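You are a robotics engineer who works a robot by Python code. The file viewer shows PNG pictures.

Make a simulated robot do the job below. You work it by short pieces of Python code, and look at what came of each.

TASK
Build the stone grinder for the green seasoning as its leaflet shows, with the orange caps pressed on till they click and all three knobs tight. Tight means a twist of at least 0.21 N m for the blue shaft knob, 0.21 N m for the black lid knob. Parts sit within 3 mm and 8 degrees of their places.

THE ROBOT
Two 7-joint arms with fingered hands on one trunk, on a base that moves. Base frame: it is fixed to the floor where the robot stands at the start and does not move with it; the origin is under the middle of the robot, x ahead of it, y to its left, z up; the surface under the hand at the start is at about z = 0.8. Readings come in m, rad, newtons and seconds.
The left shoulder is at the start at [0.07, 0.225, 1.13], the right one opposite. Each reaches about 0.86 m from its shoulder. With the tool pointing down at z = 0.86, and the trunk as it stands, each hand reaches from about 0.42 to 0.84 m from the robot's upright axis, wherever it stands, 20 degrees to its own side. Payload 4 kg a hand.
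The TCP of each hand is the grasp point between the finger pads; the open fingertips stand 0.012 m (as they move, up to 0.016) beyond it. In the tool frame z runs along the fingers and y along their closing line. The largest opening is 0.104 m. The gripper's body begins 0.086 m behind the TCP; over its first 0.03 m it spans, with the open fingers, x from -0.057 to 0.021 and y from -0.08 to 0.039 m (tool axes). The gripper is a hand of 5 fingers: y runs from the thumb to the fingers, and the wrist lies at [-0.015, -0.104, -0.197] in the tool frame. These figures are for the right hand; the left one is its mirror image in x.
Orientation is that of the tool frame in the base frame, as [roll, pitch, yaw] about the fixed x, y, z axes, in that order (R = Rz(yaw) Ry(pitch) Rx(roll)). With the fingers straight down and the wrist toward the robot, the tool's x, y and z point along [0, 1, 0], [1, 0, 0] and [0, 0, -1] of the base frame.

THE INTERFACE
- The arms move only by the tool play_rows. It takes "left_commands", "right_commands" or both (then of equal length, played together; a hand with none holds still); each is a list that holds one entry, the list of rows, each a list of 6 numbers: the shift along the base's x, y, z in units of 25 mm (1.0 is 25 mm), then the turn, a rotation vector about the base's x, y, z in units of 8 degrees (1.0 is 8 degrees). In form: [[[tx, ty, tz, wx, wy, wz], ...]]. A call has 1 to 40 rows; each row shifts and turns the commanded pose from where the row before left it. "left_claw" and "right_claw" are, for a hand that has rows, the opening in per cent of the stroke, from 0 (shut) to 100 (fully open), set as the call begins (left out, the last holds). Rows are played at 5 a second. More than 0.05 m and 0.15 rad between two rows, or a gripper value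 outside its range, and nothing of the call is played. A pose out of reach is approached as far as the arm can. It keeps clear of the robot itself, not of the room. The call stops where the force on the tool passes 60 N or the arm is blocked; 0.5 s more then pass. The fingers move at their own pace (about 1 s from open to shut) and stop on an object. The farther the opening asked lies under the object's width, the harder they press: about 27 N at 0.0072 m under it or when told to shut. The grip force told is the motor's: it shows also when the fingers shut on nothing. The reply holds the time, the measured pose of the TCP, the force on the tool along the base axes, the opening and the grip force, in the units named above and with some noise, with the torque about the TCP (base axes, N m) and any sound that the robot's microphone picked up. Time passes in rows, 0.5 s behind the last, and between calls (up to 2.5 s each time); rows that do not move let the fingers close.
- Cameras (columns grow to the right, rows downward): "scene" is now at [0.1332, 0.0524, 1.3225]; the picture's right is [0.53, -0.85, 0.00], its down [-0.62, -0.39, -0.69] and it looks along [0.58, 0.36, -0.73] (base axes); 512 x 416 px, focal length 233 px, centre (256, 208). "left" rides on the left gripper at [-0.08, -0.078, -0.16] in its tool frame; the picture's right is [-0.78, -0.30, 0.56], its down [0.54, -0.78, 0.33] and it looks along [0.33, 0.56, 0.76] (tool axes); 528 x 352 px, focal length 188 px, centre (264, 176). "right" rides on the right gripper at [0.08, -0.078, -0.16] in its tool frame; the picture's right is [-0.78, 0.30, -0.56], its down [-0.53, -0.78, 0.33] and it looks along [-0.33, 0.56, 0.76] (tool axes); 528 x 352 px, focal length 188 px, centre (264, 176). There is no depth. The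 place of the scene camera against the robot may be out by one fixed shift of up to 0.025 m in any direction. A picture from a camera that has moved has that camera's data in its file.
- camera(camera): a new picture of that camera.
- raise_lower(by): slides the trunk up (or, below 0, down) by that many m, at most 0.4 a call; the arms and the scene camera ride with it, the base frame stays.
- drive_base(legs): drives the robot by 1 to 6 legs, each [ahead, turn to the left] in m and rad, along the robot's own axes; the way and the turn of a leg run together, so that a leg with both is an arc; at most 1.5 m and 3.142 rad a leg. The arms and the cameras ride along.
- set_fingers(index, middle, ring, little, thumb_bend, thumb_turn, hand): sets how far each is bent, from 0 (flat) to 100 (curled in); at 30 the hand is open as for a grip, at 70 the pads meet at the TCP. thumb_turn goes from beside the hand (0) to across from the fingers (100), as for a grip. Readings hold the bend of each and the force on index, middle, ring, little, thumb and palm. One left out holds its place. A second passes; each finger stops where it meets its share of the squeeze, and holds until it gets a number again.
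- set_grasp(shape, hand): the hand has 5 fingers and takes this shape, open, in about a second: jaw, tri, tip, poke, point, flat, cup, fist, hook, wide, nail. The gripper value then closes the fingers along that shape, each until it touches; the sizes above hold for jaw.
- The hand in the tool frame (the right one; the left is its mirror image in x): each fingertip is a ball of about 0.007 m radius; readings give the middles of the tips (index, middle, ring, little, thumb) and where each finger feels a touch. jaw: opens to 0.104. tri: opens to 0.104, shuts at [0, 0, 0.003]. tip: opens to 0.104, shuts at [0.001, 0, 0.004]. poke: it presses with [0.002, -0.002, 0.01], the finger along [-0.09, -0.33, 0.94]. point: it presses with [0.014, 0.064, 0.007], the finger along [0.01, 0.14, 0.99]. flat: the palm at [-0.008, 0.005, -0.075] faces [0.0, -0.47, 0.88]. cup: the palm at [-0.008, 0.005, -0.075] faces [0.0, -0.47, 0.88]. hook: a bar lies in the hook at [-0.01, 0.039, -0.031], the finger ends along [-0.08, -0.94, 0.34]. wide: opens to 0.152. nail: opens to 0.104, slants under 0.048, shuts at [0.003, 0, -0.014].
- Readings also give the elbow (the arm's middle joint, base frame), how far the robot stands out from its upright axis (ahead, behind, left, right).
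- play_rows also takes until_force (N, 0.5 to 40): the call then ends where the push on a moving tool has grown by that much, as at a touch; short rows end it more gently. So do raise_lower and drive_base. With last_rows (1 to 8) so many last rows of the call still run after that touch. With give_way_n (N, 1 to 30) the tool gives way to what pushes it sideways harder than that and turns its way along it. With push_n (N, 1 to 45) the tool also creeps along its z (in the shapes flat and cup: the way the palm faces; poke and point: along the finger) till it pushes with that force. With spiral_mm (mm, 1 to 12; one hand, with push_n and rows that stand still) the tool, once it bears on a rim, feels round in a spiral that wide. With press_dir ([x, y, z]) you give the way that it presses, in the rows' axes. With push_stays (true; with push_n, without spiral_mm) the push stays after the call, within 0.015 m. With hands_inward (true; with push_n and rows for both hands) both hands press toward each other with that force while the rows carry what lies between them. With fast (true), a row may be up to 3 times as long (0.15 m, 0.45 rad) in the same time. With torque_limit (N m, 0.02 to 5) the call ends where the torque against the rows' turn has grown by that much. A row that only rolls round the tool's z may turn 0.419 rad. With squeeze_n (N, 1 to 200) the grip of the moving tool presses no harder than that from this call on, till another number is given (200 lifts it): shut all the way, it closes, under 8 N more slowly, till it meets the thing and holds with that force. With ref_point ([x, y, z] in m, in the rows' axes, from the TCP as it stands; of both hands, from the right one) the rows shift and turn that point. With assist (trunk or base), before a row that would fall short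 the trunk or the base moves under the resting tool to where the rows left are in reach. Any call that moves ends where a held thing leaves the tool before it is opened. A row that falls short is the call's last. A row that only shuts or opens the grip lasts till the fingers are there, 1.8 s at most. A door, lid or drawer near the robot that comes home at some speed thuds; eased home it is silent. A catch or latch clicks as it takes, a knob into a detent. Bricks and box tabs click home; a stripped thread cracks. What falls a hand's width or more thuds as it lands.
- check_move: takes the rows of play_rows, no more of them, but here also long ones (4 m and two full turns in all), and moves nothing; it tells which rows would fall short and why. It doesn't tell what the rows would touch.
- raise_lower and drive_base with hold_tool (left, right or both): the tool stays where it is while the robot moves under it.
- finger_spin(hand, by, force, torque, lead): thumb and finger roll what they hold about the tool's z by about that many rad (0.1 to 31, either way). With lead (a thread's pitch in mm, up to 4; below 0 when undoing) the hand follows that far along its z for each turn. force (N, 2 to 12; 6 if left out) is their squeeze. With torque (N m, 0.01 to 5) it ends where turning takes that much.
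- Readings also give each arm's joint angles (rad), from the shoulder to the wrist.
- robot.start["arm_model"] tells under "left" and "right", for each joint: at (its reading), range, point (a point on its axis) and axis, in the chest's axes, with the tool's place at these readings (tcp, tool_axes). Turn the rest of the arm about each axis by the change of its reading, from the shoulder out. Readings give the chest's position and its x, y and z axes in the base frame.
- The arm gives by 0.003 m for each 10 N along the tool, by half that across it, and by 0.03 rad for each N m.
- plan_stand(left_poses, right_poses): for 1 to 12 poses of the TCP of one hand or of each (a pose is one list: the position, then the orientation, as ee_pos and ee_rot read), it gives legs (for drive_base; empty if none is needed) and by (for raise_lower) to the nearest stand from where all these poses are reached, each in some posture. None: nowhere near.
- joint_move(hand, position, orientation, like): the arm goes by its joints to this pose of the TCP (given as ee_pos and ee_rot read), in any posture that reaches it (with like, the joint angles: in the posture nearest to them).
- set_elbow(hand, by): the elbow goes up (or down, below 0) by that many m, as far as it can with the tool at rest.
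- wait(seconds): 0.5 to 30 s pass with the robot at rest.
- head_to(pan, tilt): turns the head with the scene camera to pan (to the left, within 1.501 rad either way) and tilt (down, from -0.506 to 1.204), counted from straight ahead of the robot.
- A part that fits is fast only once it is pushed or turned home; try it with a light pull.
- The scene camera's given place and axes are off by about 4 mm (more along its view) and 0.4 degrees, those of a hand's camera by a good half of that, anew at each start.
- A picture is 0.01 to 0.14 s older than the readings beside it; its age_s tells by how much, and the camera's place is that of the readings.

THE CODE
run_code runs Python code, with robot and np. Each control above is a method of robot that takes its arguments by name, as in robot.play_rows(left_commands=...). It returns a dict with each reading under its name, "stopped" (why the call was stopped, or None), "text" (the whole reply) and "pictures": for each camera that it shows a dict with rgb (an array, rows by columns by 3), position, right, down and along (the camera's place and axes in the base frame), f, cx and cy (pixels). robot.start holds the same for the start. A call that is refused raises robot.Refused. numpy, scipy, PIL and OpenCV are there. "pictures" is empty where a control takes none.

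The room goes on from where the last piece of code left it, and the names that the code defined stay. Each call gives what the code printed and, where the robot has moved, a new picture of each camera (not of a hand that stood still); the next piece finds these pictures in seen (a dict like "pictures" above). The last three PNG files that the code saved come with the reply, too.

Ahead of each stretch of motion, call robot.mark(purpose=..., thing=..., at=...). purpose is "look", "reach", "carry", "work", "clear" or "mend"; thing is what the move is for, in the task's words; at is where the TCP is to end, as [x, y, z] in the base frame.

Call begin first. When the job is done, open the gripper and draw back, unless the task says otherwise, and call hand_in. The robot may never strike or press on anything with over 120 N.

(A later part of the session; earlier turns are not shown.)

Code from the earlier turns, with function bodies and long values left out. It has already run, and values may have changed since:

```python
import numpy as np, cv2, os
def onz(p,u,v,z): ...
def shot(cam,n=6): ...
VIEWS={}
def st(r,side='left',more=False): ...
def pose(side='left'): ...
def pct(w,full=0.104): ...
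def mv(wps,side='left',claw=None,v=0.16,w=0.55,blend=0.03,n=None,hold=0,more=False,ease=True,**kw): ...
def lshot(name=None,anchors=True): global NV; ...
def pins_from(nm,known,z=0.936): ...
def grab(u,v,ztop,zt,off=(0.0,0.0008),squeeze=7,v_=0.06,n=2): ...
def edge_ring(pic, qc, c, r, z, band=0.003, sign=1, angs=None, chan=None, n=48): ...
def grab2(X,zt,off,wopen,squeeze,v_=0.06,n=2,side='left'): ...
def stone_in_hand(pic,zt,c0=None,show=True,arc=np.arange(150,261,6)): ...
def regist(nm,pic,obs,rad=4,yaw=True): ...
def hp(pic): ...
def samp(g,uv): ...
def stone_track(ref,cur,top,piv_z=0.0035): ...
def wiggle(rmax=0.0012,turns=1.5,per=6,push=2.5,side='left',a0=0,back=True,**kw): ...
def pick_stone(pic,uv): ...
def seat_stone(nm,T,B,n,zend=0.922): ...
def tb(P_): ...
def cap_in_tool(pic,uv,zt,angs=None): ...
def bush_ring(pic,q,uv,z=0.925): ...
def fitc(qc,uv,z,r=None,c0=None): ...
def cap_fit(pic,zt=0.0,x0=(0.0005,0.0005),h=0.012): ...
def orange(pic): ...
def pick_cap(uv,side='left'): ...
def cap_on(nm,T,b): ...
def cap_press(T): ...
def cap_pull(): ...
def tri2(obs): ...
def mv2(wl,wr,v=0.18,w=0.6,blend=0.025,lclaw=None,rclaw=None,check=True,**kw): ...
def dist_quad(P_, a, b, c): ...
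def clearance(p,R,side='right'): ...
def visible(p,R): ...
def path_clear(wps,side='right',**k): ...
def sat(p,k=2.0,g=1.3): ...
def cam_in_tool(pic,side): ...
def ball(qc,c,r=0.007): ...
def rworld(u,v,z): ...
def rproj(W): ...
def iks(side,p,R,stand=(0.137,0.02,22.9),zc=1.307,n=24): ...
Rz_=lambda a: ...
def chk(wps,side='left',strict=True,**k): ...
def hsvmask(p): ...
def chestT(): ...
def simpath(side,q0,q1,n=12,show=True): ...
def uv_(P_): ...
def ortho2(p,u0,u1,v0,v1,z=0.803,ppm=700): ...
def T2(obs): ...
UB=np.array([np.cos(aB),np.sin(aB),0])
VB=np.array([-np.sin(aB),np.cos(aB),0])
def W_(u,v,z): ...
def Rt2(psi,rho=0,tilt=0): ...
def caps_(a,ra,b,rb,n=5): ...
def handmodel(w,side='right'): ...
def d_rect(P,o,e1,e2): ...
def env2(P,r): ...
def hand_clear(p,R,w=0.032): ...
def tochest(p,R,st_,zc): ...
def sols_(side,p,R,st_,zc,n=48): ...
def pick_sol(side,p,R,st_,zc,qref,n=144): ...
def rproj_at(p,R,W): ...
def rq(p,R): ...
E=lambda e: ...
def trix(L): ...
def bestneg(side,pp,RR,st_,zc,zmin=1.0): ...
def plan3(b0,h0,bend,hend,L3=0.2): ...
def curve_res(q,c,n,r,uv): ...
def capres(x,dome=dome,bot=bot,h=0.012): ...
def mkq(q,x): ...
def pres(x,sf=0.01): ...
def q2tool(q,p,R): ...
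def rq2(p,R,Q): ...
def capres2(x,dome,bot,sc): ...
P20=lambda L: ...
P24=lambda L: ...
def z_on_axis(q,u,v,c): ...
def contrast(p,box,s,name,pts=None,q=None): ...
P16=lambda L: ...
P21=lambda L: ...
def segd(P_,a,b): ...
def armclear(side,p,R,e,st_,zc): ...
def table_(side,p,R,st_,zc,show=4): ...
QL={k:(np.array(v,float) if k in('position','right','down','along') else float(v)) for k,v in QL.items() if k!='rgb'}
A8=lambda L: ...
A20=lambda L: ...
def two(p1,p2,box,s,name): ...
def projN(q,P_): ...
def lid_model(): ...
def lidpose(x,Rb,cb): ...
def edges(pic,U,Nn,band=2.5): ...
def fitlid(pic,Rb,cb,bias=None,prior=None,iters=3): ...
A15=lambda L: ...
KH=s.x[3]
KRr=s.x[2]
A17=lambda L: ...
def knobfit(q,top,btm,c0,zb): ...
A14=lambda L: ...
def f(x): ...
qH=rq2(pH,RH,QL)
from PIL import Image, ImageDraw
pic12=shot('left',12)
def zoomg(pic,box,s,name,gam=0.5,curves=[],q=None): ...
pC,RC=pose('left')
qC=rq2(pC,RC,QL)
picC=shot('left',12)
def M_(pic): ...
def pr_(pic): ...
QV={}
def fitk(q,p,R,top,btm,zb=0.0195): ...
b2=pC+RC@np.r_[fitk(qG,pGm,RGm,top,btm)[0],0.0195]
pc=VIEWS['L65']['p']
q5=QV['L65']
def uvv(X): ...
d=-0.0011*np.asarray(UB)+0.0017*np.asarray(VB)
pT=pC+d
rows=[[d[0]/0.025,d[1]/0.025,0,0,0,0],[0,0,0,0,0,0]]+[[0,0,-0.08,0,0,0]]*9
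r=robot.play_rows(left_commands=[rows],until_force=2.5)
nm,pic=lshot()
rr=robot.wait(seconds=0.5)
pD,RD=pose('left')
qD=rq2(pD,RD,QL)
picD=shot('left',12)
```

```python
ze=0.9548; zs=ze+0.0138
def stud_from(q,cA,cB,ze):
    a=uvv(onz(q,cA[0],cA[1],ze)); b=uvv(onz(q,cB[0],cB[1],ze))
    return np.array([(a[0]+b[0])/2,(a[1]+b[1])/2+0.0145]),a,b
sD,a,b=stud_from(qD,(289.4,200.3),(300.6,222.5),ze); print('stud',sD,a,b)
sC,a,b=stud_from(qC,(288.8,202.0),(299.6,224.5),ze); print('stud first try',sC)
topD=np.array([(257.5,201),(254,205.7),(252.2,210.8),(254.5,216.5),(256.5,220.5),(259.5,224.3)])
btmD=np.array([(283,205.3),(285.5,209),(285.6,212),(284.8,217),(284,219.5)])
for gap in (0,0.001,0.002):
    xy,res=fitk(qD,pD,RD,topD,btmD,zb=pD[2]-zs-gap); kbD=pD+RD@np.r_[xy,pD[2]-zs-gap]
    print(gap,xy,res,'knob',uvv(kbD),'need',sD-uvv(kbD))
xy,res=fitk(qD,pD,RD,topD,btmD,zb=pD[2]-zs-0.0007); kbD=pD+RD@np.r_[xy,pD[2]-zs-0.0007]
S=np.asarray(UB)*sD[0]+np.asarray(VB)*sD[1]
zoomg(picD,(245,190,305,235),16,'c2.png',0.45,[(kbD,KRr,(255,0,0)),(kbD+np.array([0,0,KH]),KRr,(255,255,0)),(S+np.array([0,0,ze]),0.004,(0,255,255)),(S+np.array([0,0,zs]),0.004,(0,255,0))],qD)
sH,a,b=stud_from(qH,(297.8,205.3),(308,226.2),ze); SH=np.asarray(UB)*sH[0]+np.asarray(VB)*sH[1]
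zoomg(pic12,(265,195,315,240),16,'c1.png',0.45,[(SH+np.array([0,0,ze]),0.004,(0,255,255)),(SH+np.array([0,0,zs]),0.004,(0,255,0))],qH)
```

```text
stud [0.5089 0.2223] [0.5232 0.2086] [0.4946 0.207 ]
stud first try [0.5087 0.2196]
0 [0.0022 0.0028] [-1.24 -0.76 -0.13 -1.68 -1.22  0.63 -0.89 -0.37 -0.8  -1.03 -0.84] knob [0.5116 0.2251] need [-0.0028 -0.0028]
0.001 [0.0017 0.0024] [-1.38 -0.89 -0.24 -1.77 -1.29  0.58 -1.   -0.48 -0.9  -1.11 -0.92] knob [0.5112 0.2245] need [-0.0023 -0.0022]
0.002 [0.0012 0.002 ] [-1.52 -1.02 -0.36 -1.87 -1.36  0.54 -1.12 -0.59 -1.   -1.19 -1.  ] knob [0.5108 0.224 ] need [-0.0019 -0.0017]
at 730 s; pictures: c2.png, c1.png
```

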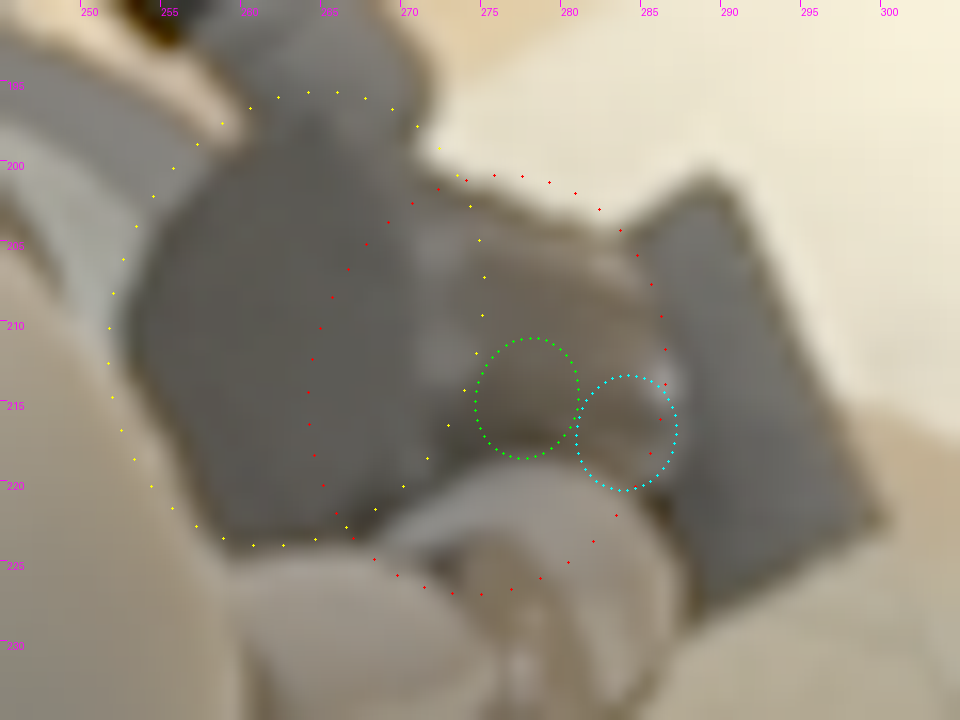

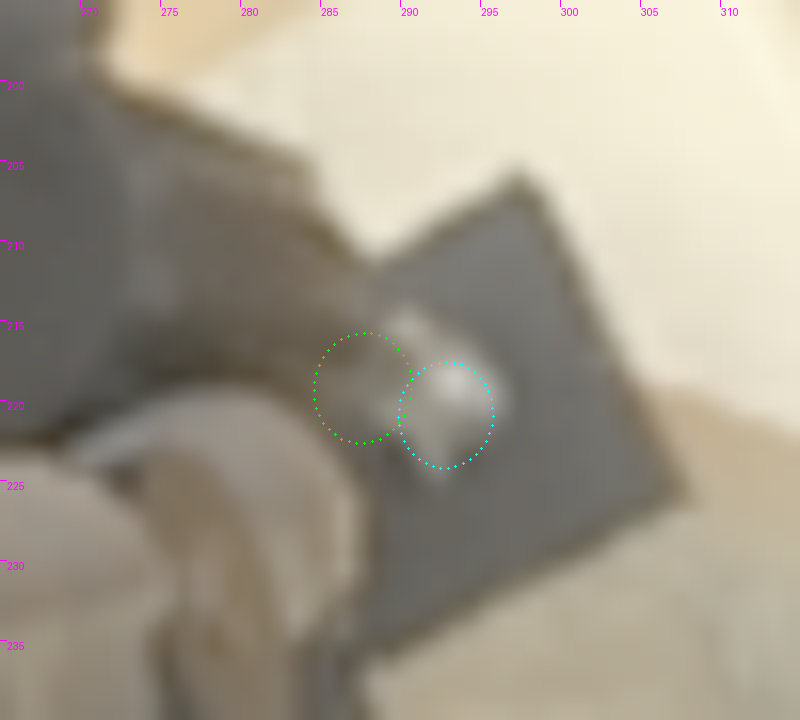

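```python
robot.mark(purpose='mend',thing='second black lid knob: centre on the stud',at=[0.4703,0.2905,0.977])
d=-0.0018*np.asarray(UB)-0.0025*np.asarray(VB)
rows=[[d[0]/0.05,d[1]/0.05,0.03,0,0,0],[d[0]/0.05,d[1]/0.05,0,0,0,0],[0,0,0,0,0,0]]+[[0,0,-0.04,0,0,0]]*6+[[0,0,-0.06,0,0,0]]*7
r=robot.play_rows(left_commands=[rows],until_force=2.2); st(r,'left',True)
nm,pic=lshot()
pE,RE=pose('left'); qE=rq2(pE,RE,QL)
zoomg(pic,(245,190,305,235),16,'c1.png',0.45)
```

```text
t 732.3 stop stopped in row 8 (left hand): the force on the tool changed by as much as was asked; the commanded pose now lies on the row's line, as far along as the tool got pos [0.4714, 0.2881, 0.9879] rot [3.136, -0.003, 1.716] F [0.2, 0.7, 1.6] T [0.01, 0.0, 0.0] w 0.0231 gf 5.0 ff [3.6, 0.0, 0.1, 0.0, 4.1, 0.1]
    left_touch : [[0.0007, 0.0141, 0.0041], None, None, None, [0.0015, -0.0119, 0.0032]]
    left joints allow a turn about the tool's z of : [4.363, -1.047]
    stopped in row 8 (left hand) : the force on the tool changed by as much as was asked; the commanded pose now lies on the row's line, as far along as the tool got
   q [0.546, 0.878, -1.302, 2.166, 0.129, -1.21, 1.25] elbow [0.1769, 0.5303, 1.2298] chest [0.1243, 0.0279, 1.4206] 
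   bend [61.0, 99.0, 100.0, 100.0, 62.0, 100.0] tips [[-0.0007, 0.0189, 0.0042], [0.0077, -0.0034, -0.0564], [0.0242, -0.0047, -0.0634], [0.0355, -0.0069, -0.0686], [-0.0005, -0.0186, 0.003]]
at 732 s; pictures: scene, left, c1.png
```

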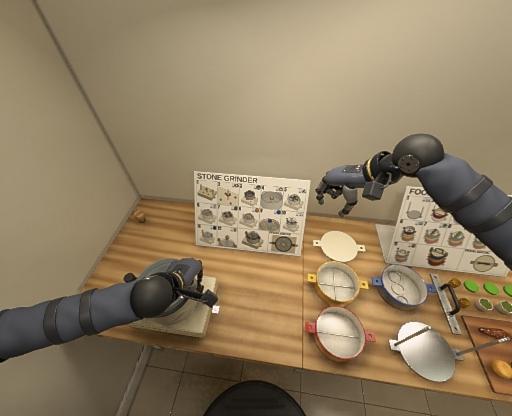

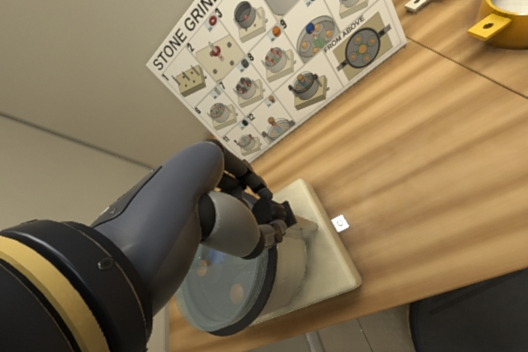

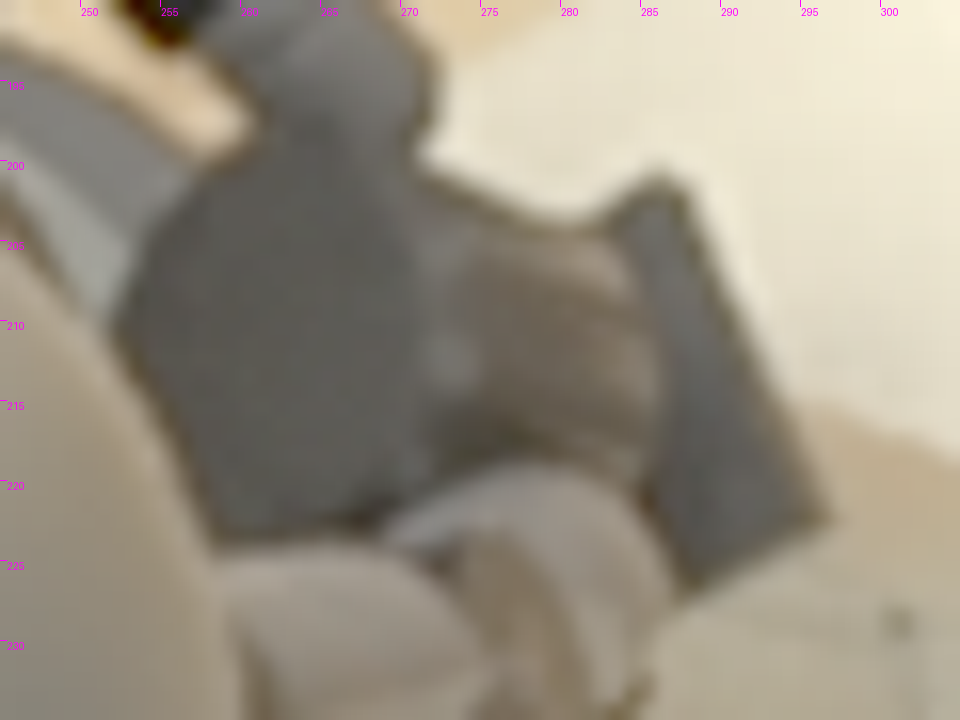

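```python
ims=[]
for k in ['L57','L58','L59','L60']:
    zoomg(VIEWS[k]['p'],(240,185,310,240),7,'t.png',0.5); ims.append(Image.open('t.png').copy())
W,H=ims[0].size
im=Image.new('RGB',(2*W,2*H))
for i,a in enumerate(ims): im.paste(a,((i%2)*W,(i//2)*H))
im.save('c1.png')
sE,a,b=stud_from(qE,(286.3,200.3),(297.2,222.7),ze); print('stud',sE,'tcp',uvv(pE),'tcp-stud',uvv(pE)-sE, 'try2',uvv(pD)-sD,'try1',uvv(pC)-sC)
```

```text
stud [0.5095 0.2208] tcp [0.5077 0.2179] tcp-stud [-0.0018 -0.0029] try2 [-0.0002  0.0005] try1 [ 0.0011 -0.0013]
at 732 s; pictures: t.png, c1.png
```

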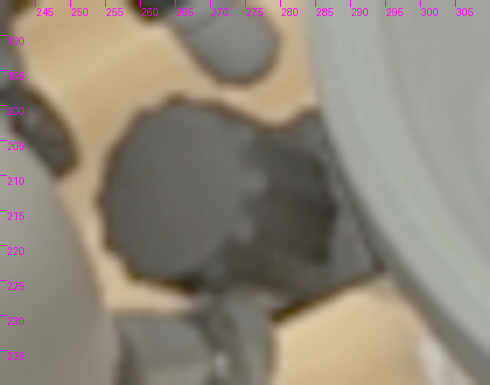

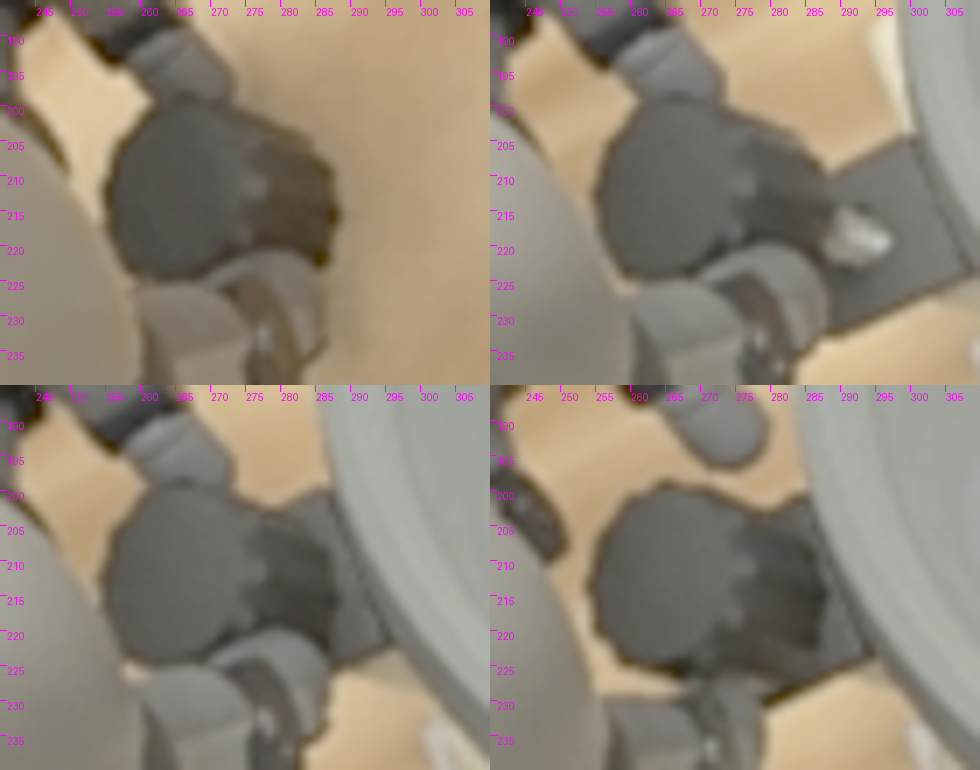

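```python
r=robot.play_rows(left_commands=[[[0,0,0,0,0,0]]*4],push_n=2.5,spiral_mm=3); st(r,'left',True)
print(r['stopped'], r.get('the left tool went since the first touch'))
nm,pic=lshot()
pF,RF=pose('left'); qF=rq2(pF,RF,QL)
zoomg(pic,(240,185,310,240),14,'c1.png',0.45)
```

```text
t 738.6 stop stopped in row 4 (left hand): it sank and bears again, or is held from two sides; the commanded pose is now the measured one pos [0.4734, 0.2855, 0.9755] rot [3.136, -0.003, 1.717] F [0.3, -1.2, 1.7] T [0.0, 0.0, -0.01] w 0.023 gf 8.7 ff [7.2, 0.0, 0.0, 0.0, 7.4, 0.0]
    left_mean force : [0.17, -0.57, 0.93]
    left_touch : [[0.0012, 0.0139, 0.0034], None, None, None, [0.0008, -0.0114, 0.0033]]
    right_mean force : [-0.09, -0.03, 0.11]
    left joints allow a turn about the tool's z of : [1.047, -1.047]
    the left tool went since the first touch : [0.0018, -0.0014, -0.0129]
    stopped in row 4 (left hand) : it sank and bears again, or is held from two sides; the commanded pose is now the measured one
   q [0.524, 0.859, -1.3, 2.129, 0.105, -1.187, 1.251] elbow [0.1766, 0.5238, 1.2273] chest [0.1245, 0.0277, 1.4205] 
   bend [61.0, 100.0, 100.0, 100.0, 62.0, 100.0] tips [[-0.0001, 0.0188, 0.0037], [0.0071, -0.0022, -0.058], [0.0251, -0.0049, -0.065], [0.0364, -0.0055, -0.0691], [-0.0012, -0.017, 0.0024]]
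stopped in row 4 (left hand): it sank and bears again, or is held from two sides; the commanded pose is now the measured one [0.0018, -0.0014, -0.0129]
at 739 s; pictures: scene, left, c1.png
```

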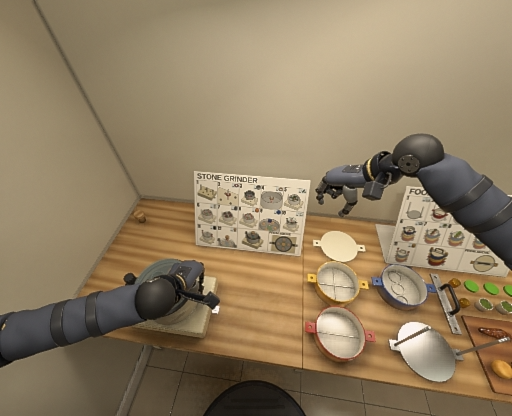

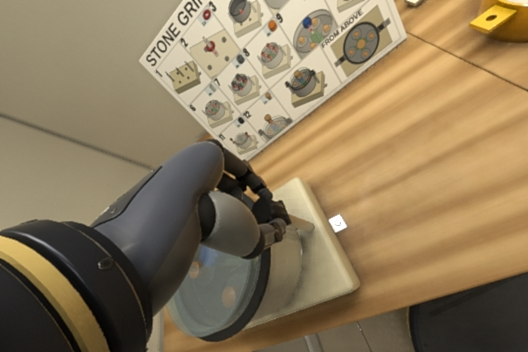

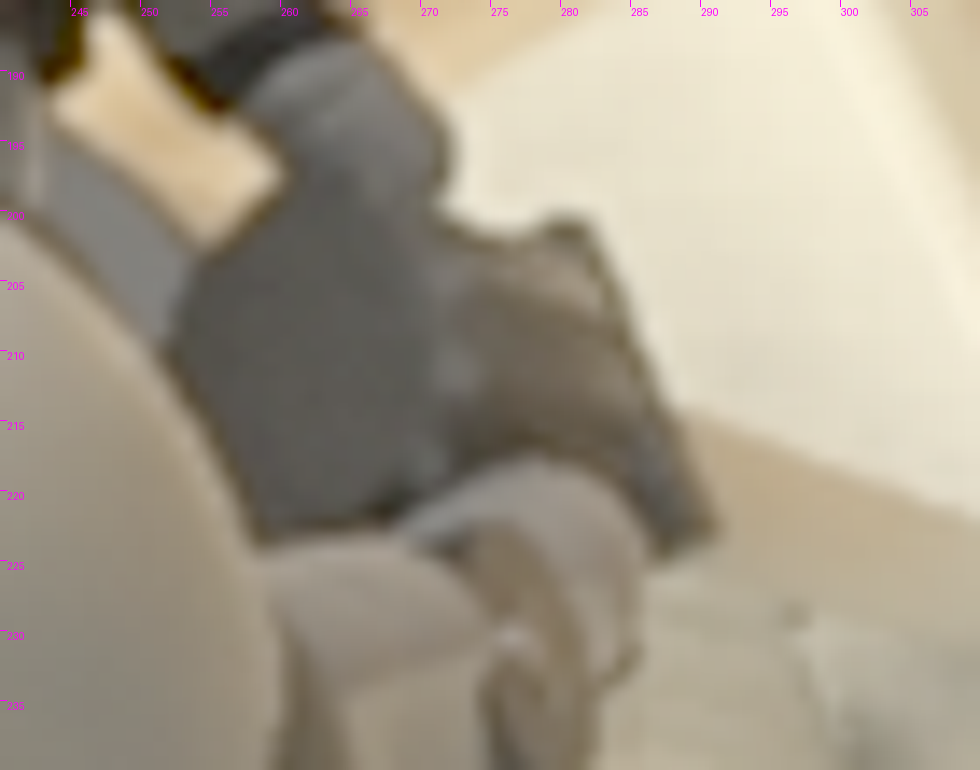

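```python
robot.mark(purpose='work',thing='black lid knob (right post): screw on',at=[0.4734,0.2865,0.971])
r=robot.finger_spin(hand='left',by=22,force=8,torque=0.07,lead=2.0); st(r,'left',True)
print(r['stopped'], r.get('fingers rolled'), r.get('strokes'), r.get('heard'))
nm,pic=lshot()
pS,RS=pose('left'); qS=rq2(pS,RS,QL)
zoomg(pic,(240,180,310,240),14,'c1.png',0.45)
```

```text
t 797.9 stop None pos [0.4715, 0.2862, 0.9688] rot [3.136, -0.003, 1.716] F [0.2, -0.5, -0.6] T [0.01, 0.01, 0.02] w 0.0279 gf 0.0 ff [0.0, 0.1, 0.0, 0.0, 0.0, 0.1]
    fingers rolled : 18.256
    strokes : 30
   q [0.515, 0.855, -1.302, 2.114, 0.093, -1.171, 1.253] elbow [0.1754, 0.5249, 1.2238] chest [0.1243, 0.0276, 1.4212] 
   bend [59.0, 95.0, 97.0, 99.0, 63.0, 100.0] tips [[-0.0077, 0.0225, 0.0043], [0.0084, -0.0029, -0.0507], [0.0246, -0.006, -0.0592], [0.0373, -0.0073, -0.0646], [0.0053, -0.0199, 0.0032]]
None 18.256 30 None
at 798 s; pictures: scene, left, c1.png
```

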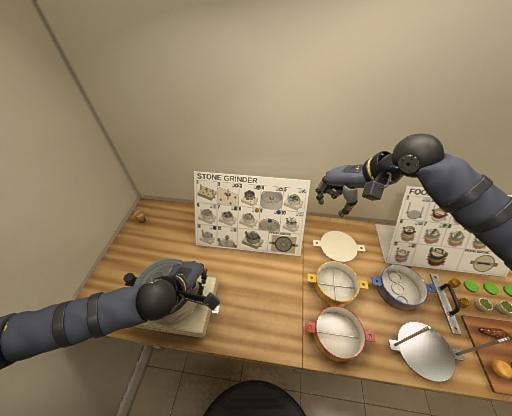

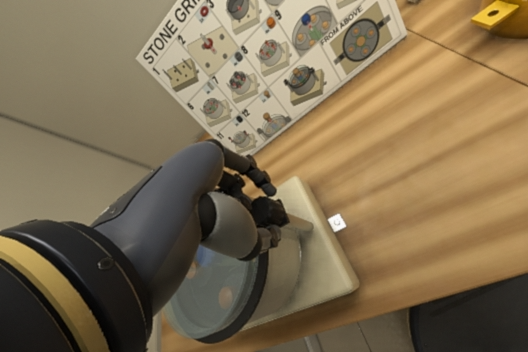

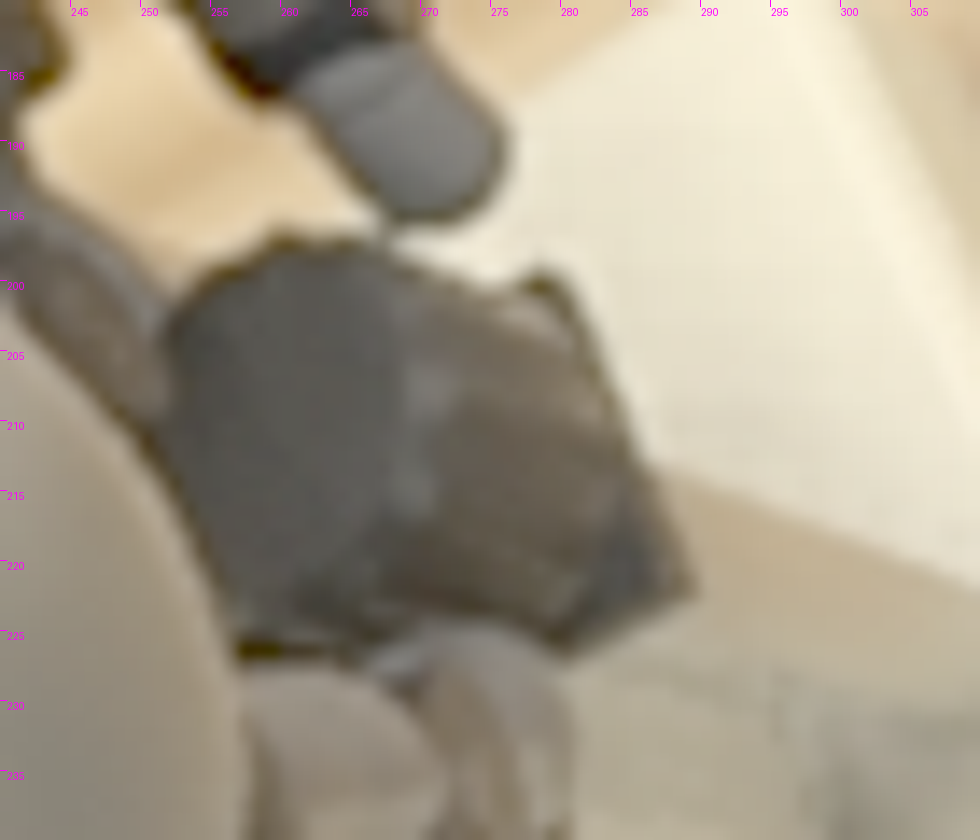

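```python
picS=shot('left',12); picF=VIEWS[[k for k in VIEWS if k.startswith('L')][-2]]['p']
print([k for k in VIEWS if k.startswith('L')][-4:])
zoomg(picS,(245,190,297,232),19,'c2.png',0.4)
zoomg(picF,(245,190,297,232),19,'c1.png',0.4)
print(r['text'][:600])
```

```text
['L73', 'L74', 'L75', 'L76']
t: 797.9
left_ee_pos: [0.4715, 0.2862, 0.9688]
left_ee_rot: [3.136, -0.003, 1.716]
left_force: [0.2, -0.5, -0.6]
left_ft_torque: [0.01, 0.01, 0.02]
left_grip_width: 0.0279
left_gripper_force: 0.0
left_shape: tip
left_bend: [59.0, 95.0, 97.0, 99.0, 63.0, 100.0]
left_finger forces: [0.0, 0.1, 0.0, 0.0, 0.0, 0.1]
left_fingertips: [[-0.0077, 0.0225, 0.0043], [0.0084, -0.0029, -0.0507], [0.0246, -0.006, -0.0592], [0.0373, -0.0073, -0.0646], [0.0053, -0.0199, 0.0032]]
left_joint angles: [0.515, 0.855, -1.302, 2.114, 0.093, -1.171, 1.253]
left_elbow: [0.1754, 0.5249, 1.2238]
right_ee_pos: [0.6887, -0
at 798 s; pictures: c2.png, c1.png
```

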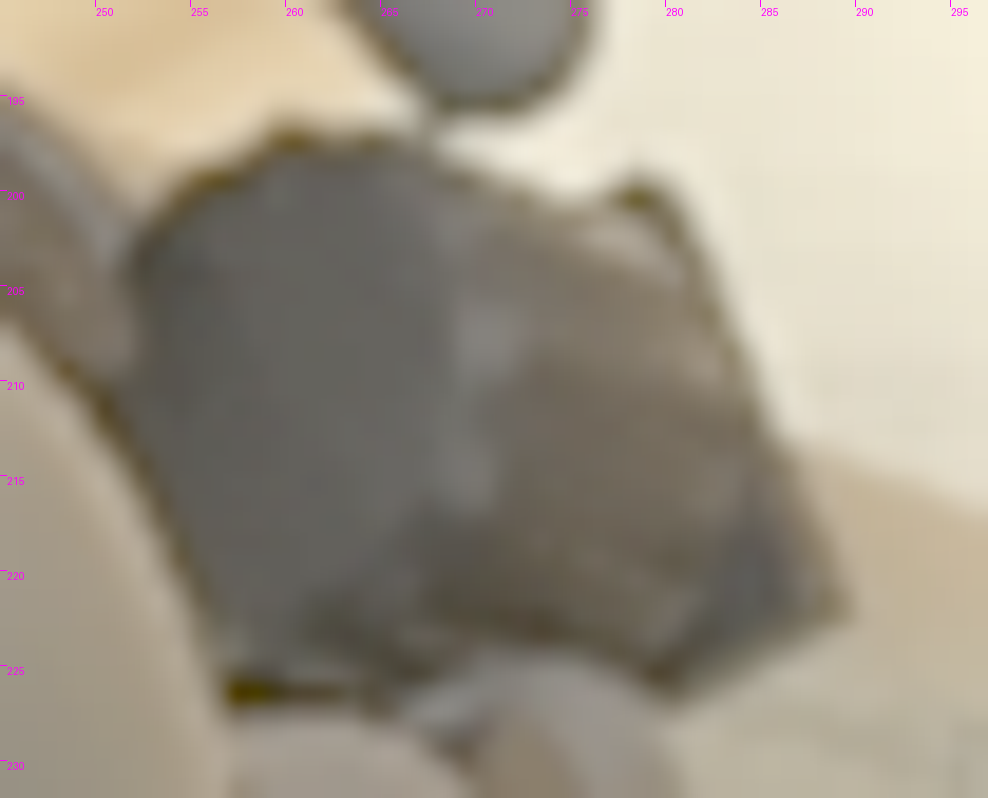

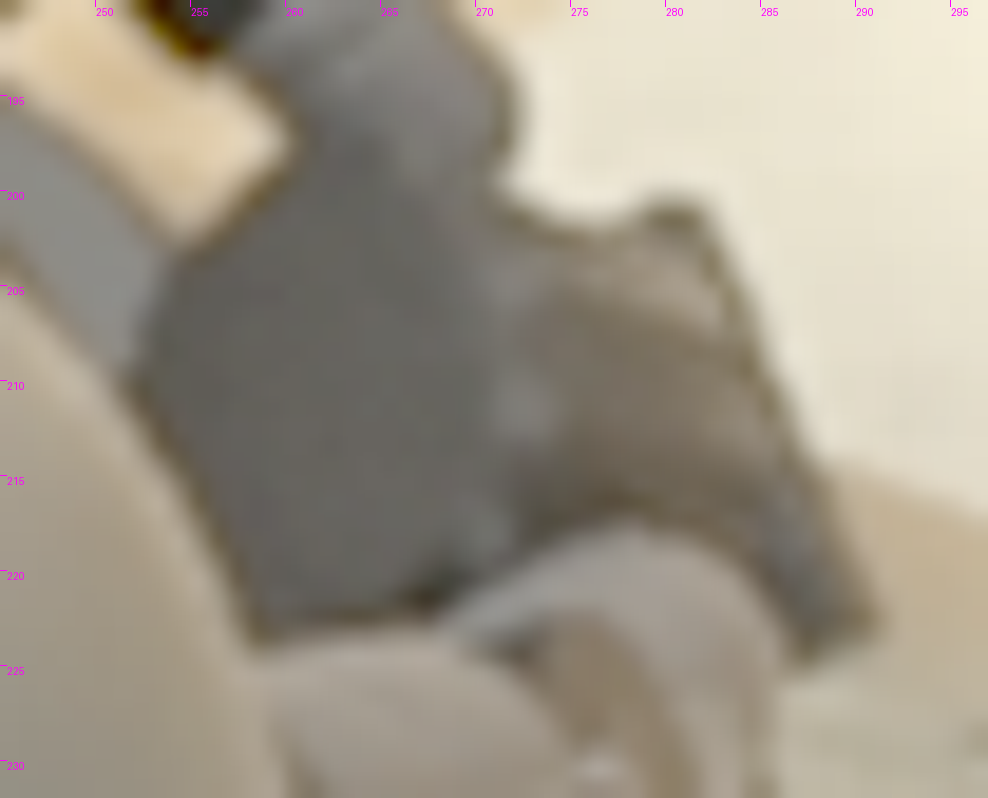

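```python
topS=np.array([(265,196.6),(260.3,196.3),(255.5,198.8),(251.8,203.3)])
btmS=np.array([(281,204),(283.7,209),(284,214),(282.5,219),(279.5,223)])
for zb_ in (0.953,0.955,0.957):
    xy,res=fitk(qS,pS,RS,topS,btmS,zb=pS[2]-zb_); print(zb_,xy,res,uvv(pS+RS@np.r_[xy,0]))
for z in (0.9515,0.9548):
    print(stud_from(qS,(279,198.6),(290,222.4),z), uvv(pS))
```

```text
0.953 [0.0032 0.0025] [-0.26 -0.15 -0.28 -0.36  0.24  0.2   0.01 -0.28 -0.64] [0.5099 0.2192]
0.955 [0.0024 0.0014] [-0.2  -0.2  -0.45 -0.63  0.3   0.22 -0.04 -0.41 -0.86] [0.5089 0.2184]
0.957 [0.0016 0.0003] [-0.12 -0.24 -0.62 -0.91  0.37  0.23 -0.09 -0.54 -1.09] [0.5078 0.2176]
(array([0.5078, 0.2201]), array([0.5223, 0.2064]), array([0.4932, 0.2049])) [0.5075 0.216 ]
(array([0.5063, 0.2188]), array([0.5206, 0.2051]), array([0.4921, 0.2036])) [0.5075 0.216 ]
at 798 s; pictures: none, as the robot has not moved
```

```python
d=RS@np.array([0.0018,0.0003,-0.002])
r=robot.play_rows(left_commands=[[[d[0]/0.025,d[1]/0.025,d[2]/0.025,0,0,0]]]); st(r,'left')
r=robot.finger_spin(hand='left',by=8,force=8,torque=0.07,lead=0.8); st(r,'left',True)
print(r['stopped'], r.get('fingers rolled'), r.get('strokes'), r.get('heard'))
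nm,pic=lshot()
pS2,RS2=pose('left'); qS2=rq2(pS2,RS2,QL)
zoomg(pic,(245,190,297,232),19,'c1.png',0.4)
```

```text
t 798.5 stop None pos [0.4718, 0.2881, 0.9714] rot [3.136, -0.003, 1.716] F [0.3, 0.1, 1.0] T [0.0, -0.02, -0.01] w 0.0294 gf 0.2 ff [0.0, 0.1, 0.1, 0.0, 0.0, 0.0]
    left joints allow a turn about the tool's z of : [1.047, -1.571]
t 803.7 stop the twist at the wrist rose to the torque asked for pos [0.4719, 0.2884, 0.9713] rot [3.136, -0.003, 1.716] F [0.2, -0.9, 0.6] T [0.0, 0.0, 0.01] w 0.0255 gf 0.0 ff [0.0, 0.1, 0.0, 0.1, 0.0, 0.1]
    left_mean force : [1.53, -0.43, 0.31]
    right_mean force : [-0.02, -0.05, 0.1]
    fingers rolled : 0.663
    strokes : 1
   q [0.518, 0.862, -1.3, 2.119, 0.099, -1.173, 1.251] elbow [0.173, 0.5267, 1.2213] chest [0.1244, 0.0281, 1.4212] 
   bend [58.0, 96.0, 97.0, 99.0, 63.0, 100.0] tips [[-0.006, 0.0209, 0.0052], [0.0075, -0.0041, -0.0524], [0.0248, -0.0066, -0.0602], [0.036, -0.007, -0.0653], [0.0056, -0.0213, 0.0029]]
the twist at the wrist rose to the torque asked for 0.663 1 None
at 804 s; pictures: scene, c1.png
```

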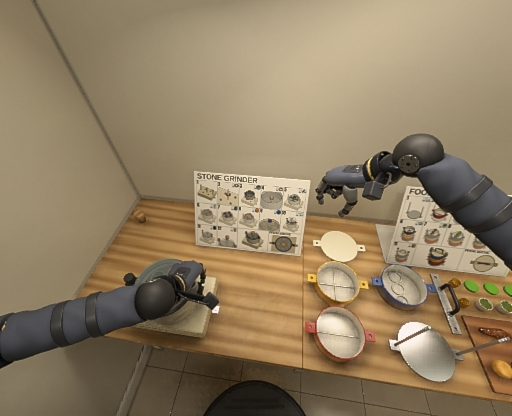

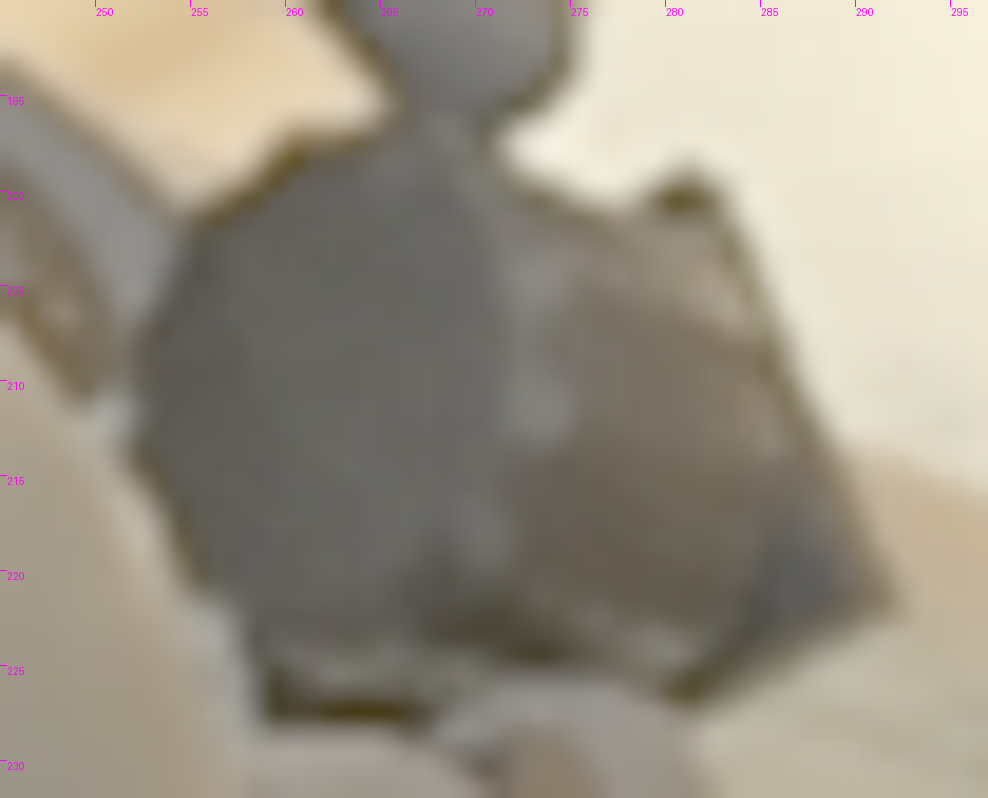

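```python
for z in (0.974,0.976,0.978): print(onz(qS2,263.3,210.5,z))
kR=onz(qS2,263.3,210.5,0.976)[:2]
robot.mark(purpose='reach',thing='black lid knob (right post): firm grip',at=[kR[0],kR[1],0.972])
R20=Rt2(19)
w=[(np.array([pS2[0],pS2[1],0.983]),RS2),(np.array([kR[0],kR[1],0.998]),R20)]
r=mv(w,'left',claw=pct(0.04),v=0.04,blend=0.005)
r=robot.set_grasp(shape='tri',hand='left'); st(r,'left',True)
nm,pic=lshot()
pT1,RT1=pose('left'); qT1=rq2(pT1,RT1,QL)
zoomg(pic,(255,190,315,240),16,'c1.png',0.5)
```

```text
[0.4738 0.2913 0.974 ]
[0.4729 0.2901 0.976 ]
[0.472  0.2888 0.978 ]
t 805.4 stop None pos [0.4732, 0.291, 0.9982] rot [3.14, 0.004, 1.908] F [-0.7, 0.5, 0.4] T [-0.05, 0.01, 0.01] w 0.0373 gf 0.0 ff [0.1, 0.0, 0.0, 0.0, 0.0, 0.0]
    left joints allow a turn about the tool's z of : [4.538, -1.222]
   err mm [0.3 0.9 0.2] deg [-0.19 -0.16  0.32]
t 806.3 stop None pos [0.4734, 0.291, 0.998] rot [3.14, 0.002, 1.905] F [0.7, -0.7, 1.0] T [0.03, -0.02, -0.03] w 0.0955 gf 0.1 ff [0.0, 0.0, 0.1, 0.1, 0.0, 0.1]
   q [0.51, 0.815, -1.236, 2.182, 0.105, -1.393, 1.361] elbow [0.1812, 0.5178, 1.2141] chest [0.1233, 0.0284, 1.4222] 
   bend [32.0, 35.0, 95.0, 96.0, 33.0, 98.0] tips [[-0.0079, 0.0545, 0.0038], [0.0094, 0.0528, 0.0041], [0.0248, -0.0068, -0.055], [0.0358, -0.0088, -0.0616], [-0.0004, -0.0594, 0.0023]]
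at 806 s; pictures: scene, left, c1.png
```

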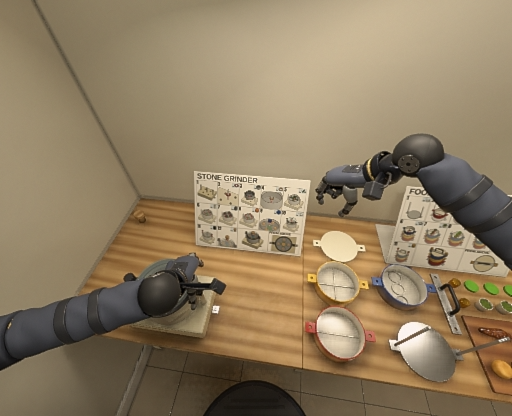

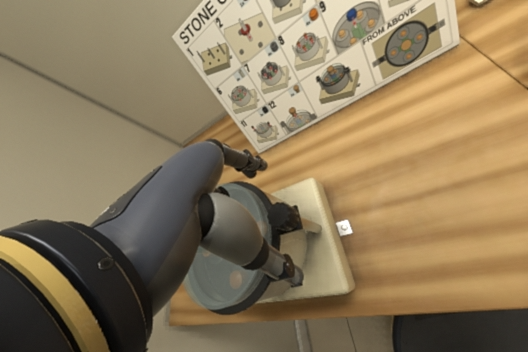

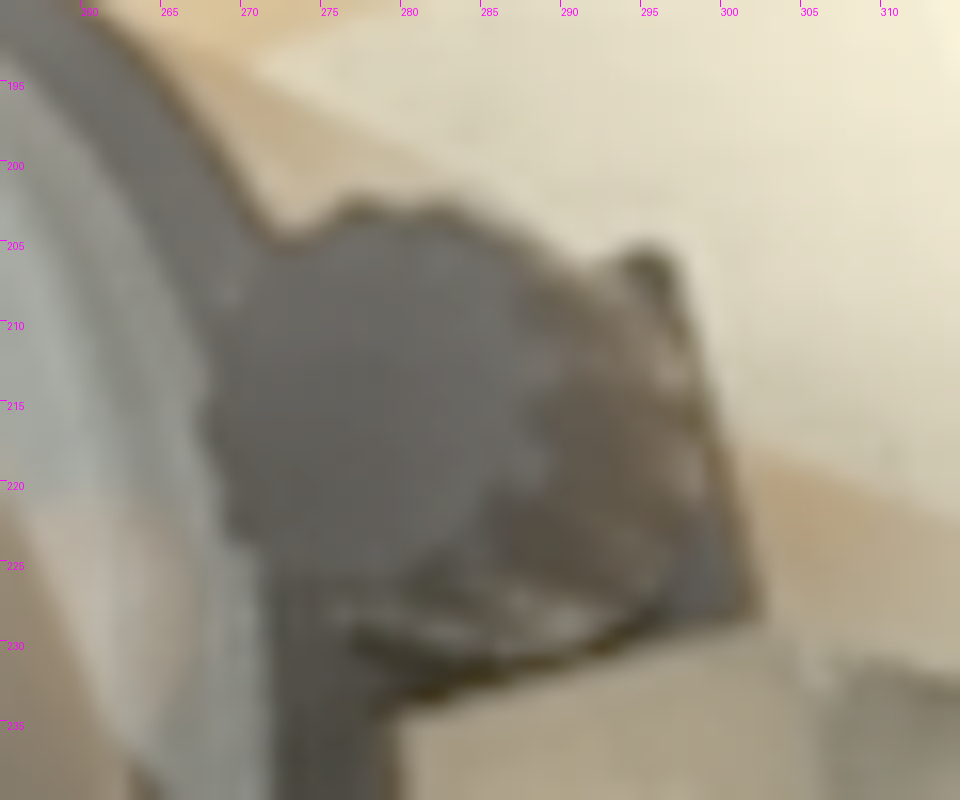

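```python
for z in (0.974,0.976,0.978): print(onz(qT1,278.6,214.5,z))
kR=onz(qT1,278.6,214.5,0.9765)[:2]
w=[(np.array([kR[0],kR[1],0.990]),R20),(np.array([kR[0],kR[1],0.972]),R20)]
r=mv(w,'left',claw=pct(0.041),v=0.02,until_force=4,more=True)
nm,pic=lshot()
pT2,RT2=pose('left'); qT2=rq2(pT2,RT2,QL)
zoomg(pic,(240,175,310,250),12,'c1.png',0.5)
```

```text
[0.4751 0.292  0.974 ]
[0.4746 0.2909 0.976 ]
[0.4741 0.2898 0.978 ]
t 808.6 stop None pos [0.4742, 0.2887, 0.9719] rot [-3.141, 0.001, 1.897] F [0.4, -0.4, -1.2] T [-0.01, -0.04, 0.04] w 0.0395 gf 0.0 ff [0.1, 0.0, 0.0, 0.1, 0.0, 0.0]
    left joints allow a turn about the tool's z of : [1.222, -1.396]
   q [0.476, 0.799, -1.251, 2.114, 0.059, -1.326, 1.368] elbow [0.1783, 0.5114, 1.2084] chest [0.1233, 0.0284, 1.4222] 
   bend [54.0, 54.0, 95.0, 96.0, 55.0, 100.0] tips [[-0.008, 0.0271, 0.0039], [0.0098, 0.0278, 0.0037], [0.0248, -0.0068, -0.055], [0.0362, -0.008, -0.0616], [-0.0003, -0.0272, 0.0029]]
   err mm [-0.2 -1.9 -0.1] deg [-0.07  0.01 -0.31]
at 809 s; pictures: scene, left, c1.png
```

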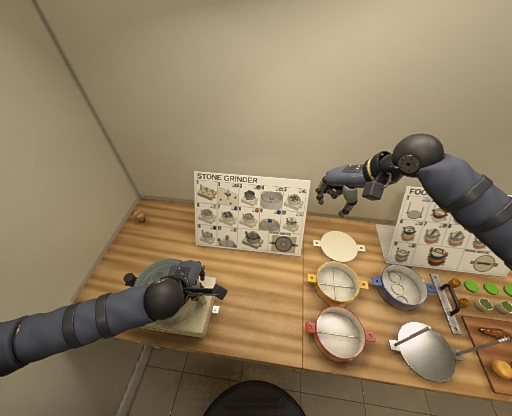

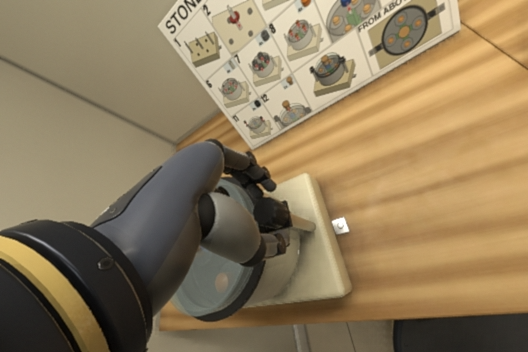

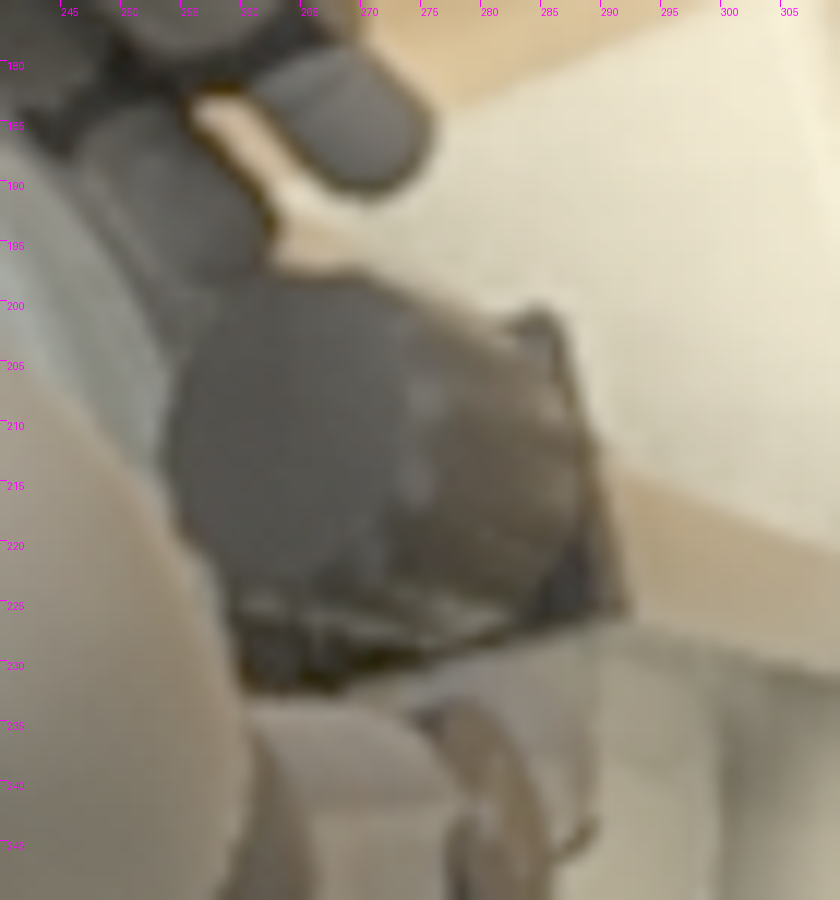

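```python
robot.mark(purpose='work',thing='black lid knob (right post): tighten',at=[0.4742,0.289,0.972])
r=robot.play_rows(left_commands=[[[0,0,0,0,0,0]]*6],left_claw=0,squeeze_n=26)
st(r,'left',True)
T0=np.array(r['left_ft_torque'])
```

```text
t 810.8 stop None pos [0.4751, 0.2908, 0.9717] rot [3.14, 0.002, 1.897] F [1.7, 1.0, -0.2] T [0.01, -0.01, 0.01] w 0.0183 gf 18.0 ff [8.7, 6.9, 0.0, 0.1, 15.5, 0.0]
    left_mean force : [0.82, 0.22, 0.16]
    left_touch : [[-0.0075, 0.0087, 0.0042], [0.0073, 0.0107, 0.0036], None, None, [0.0003, -0.0146, 0.0021]]
    right_mean force : [0.06, -0.1, -0.12]
    left joints allow a turn about the tool's z of : [1.222, -1.396]
   q [0.476, 0.799, -1.251, 2.112, 0.058, -1.325, 1.37] elbow [0.1783, 0.5114, 1.2084] chest [0.1236, 0.0286, 1.4222] 
   bend [65.0, 64.0, 100.0, 100.0, 59.0, 100.0] tips [[-0.0102, 0.0131, 0.0037], [0.0096, 0.0164, 0.003], [0.0251, -0.007, -0.0644], [0.0359, -0.0068, -0.0682], [-0.0001, -0.0204, 0.0022]]
at 811 s; pictures: scene, left
```

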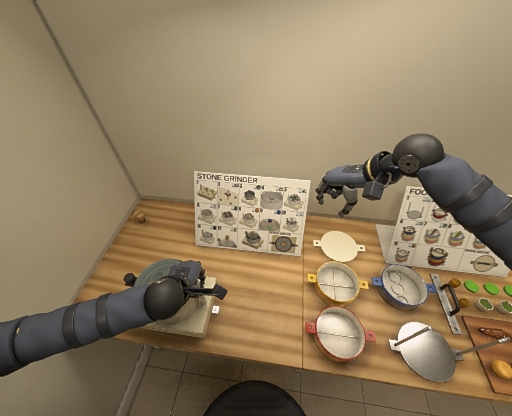

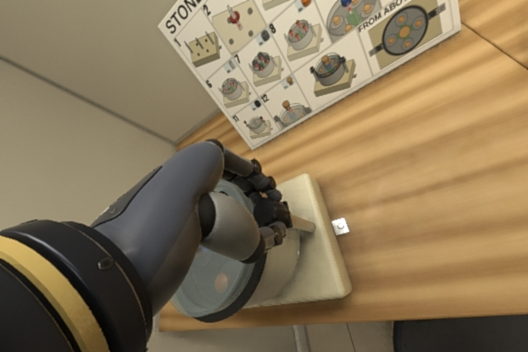

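```python
p_,R_=pose('left')
ref=(R_@np.array([0.0,-0.0013,0])).tolist()
r=robot.play_rows(left_commands=[[[0,0,0,0,0,-0.25]]*23],torque_limit=0.28,ref_point=ref)
st(r,'left',True)
print(r['stopped'], r.get('heard'))
p3,R3=pose('left'); print(np.degrees(np.arctan2(R3[1,1],R3[0,1])))
```

```text
t 815.6 stop None pos [0.4734, 0.2886, 0.9718] rot [3.139, 0.004, 1.099] F [-3.1, -0.8, 0.7] T [0.02, -0.02, 0.07] w 0.0155 gf 26.2 ff [12.4, 11.5, 0.1, 0.0, 25.2, 0.0]
    left_touch : [[-0.0067, 0.0098, 0.004], [0.0077, 0.0115, 0.0042], None, None, [0.0013, -0.0157, 0.003]]
    left joints allow a turn about the tool's z of : [0.349, -1.745]
   q [0.763, 0.993, -1.494, 2.03, 0.522, -0.665, 0.602] elbow [0.1844, 0.5576, 1.2805] chest [0.1229, 0.0287, 1.4206] 
   bend [66.0, 64.0, 100.0, 100.0, 59.0, 100.0] tips [[-0.0105, 0.0118, 0.0038], [0.0093, 0.0146, 0.0041], [0.0258, -0.0033, -0.0663], [0.0366, -0.0055, -0.0712], [0.0004, -0.0201, 0.0022]]
None None
-27.03134412294197
at 816 s; pictures: scene, left
```

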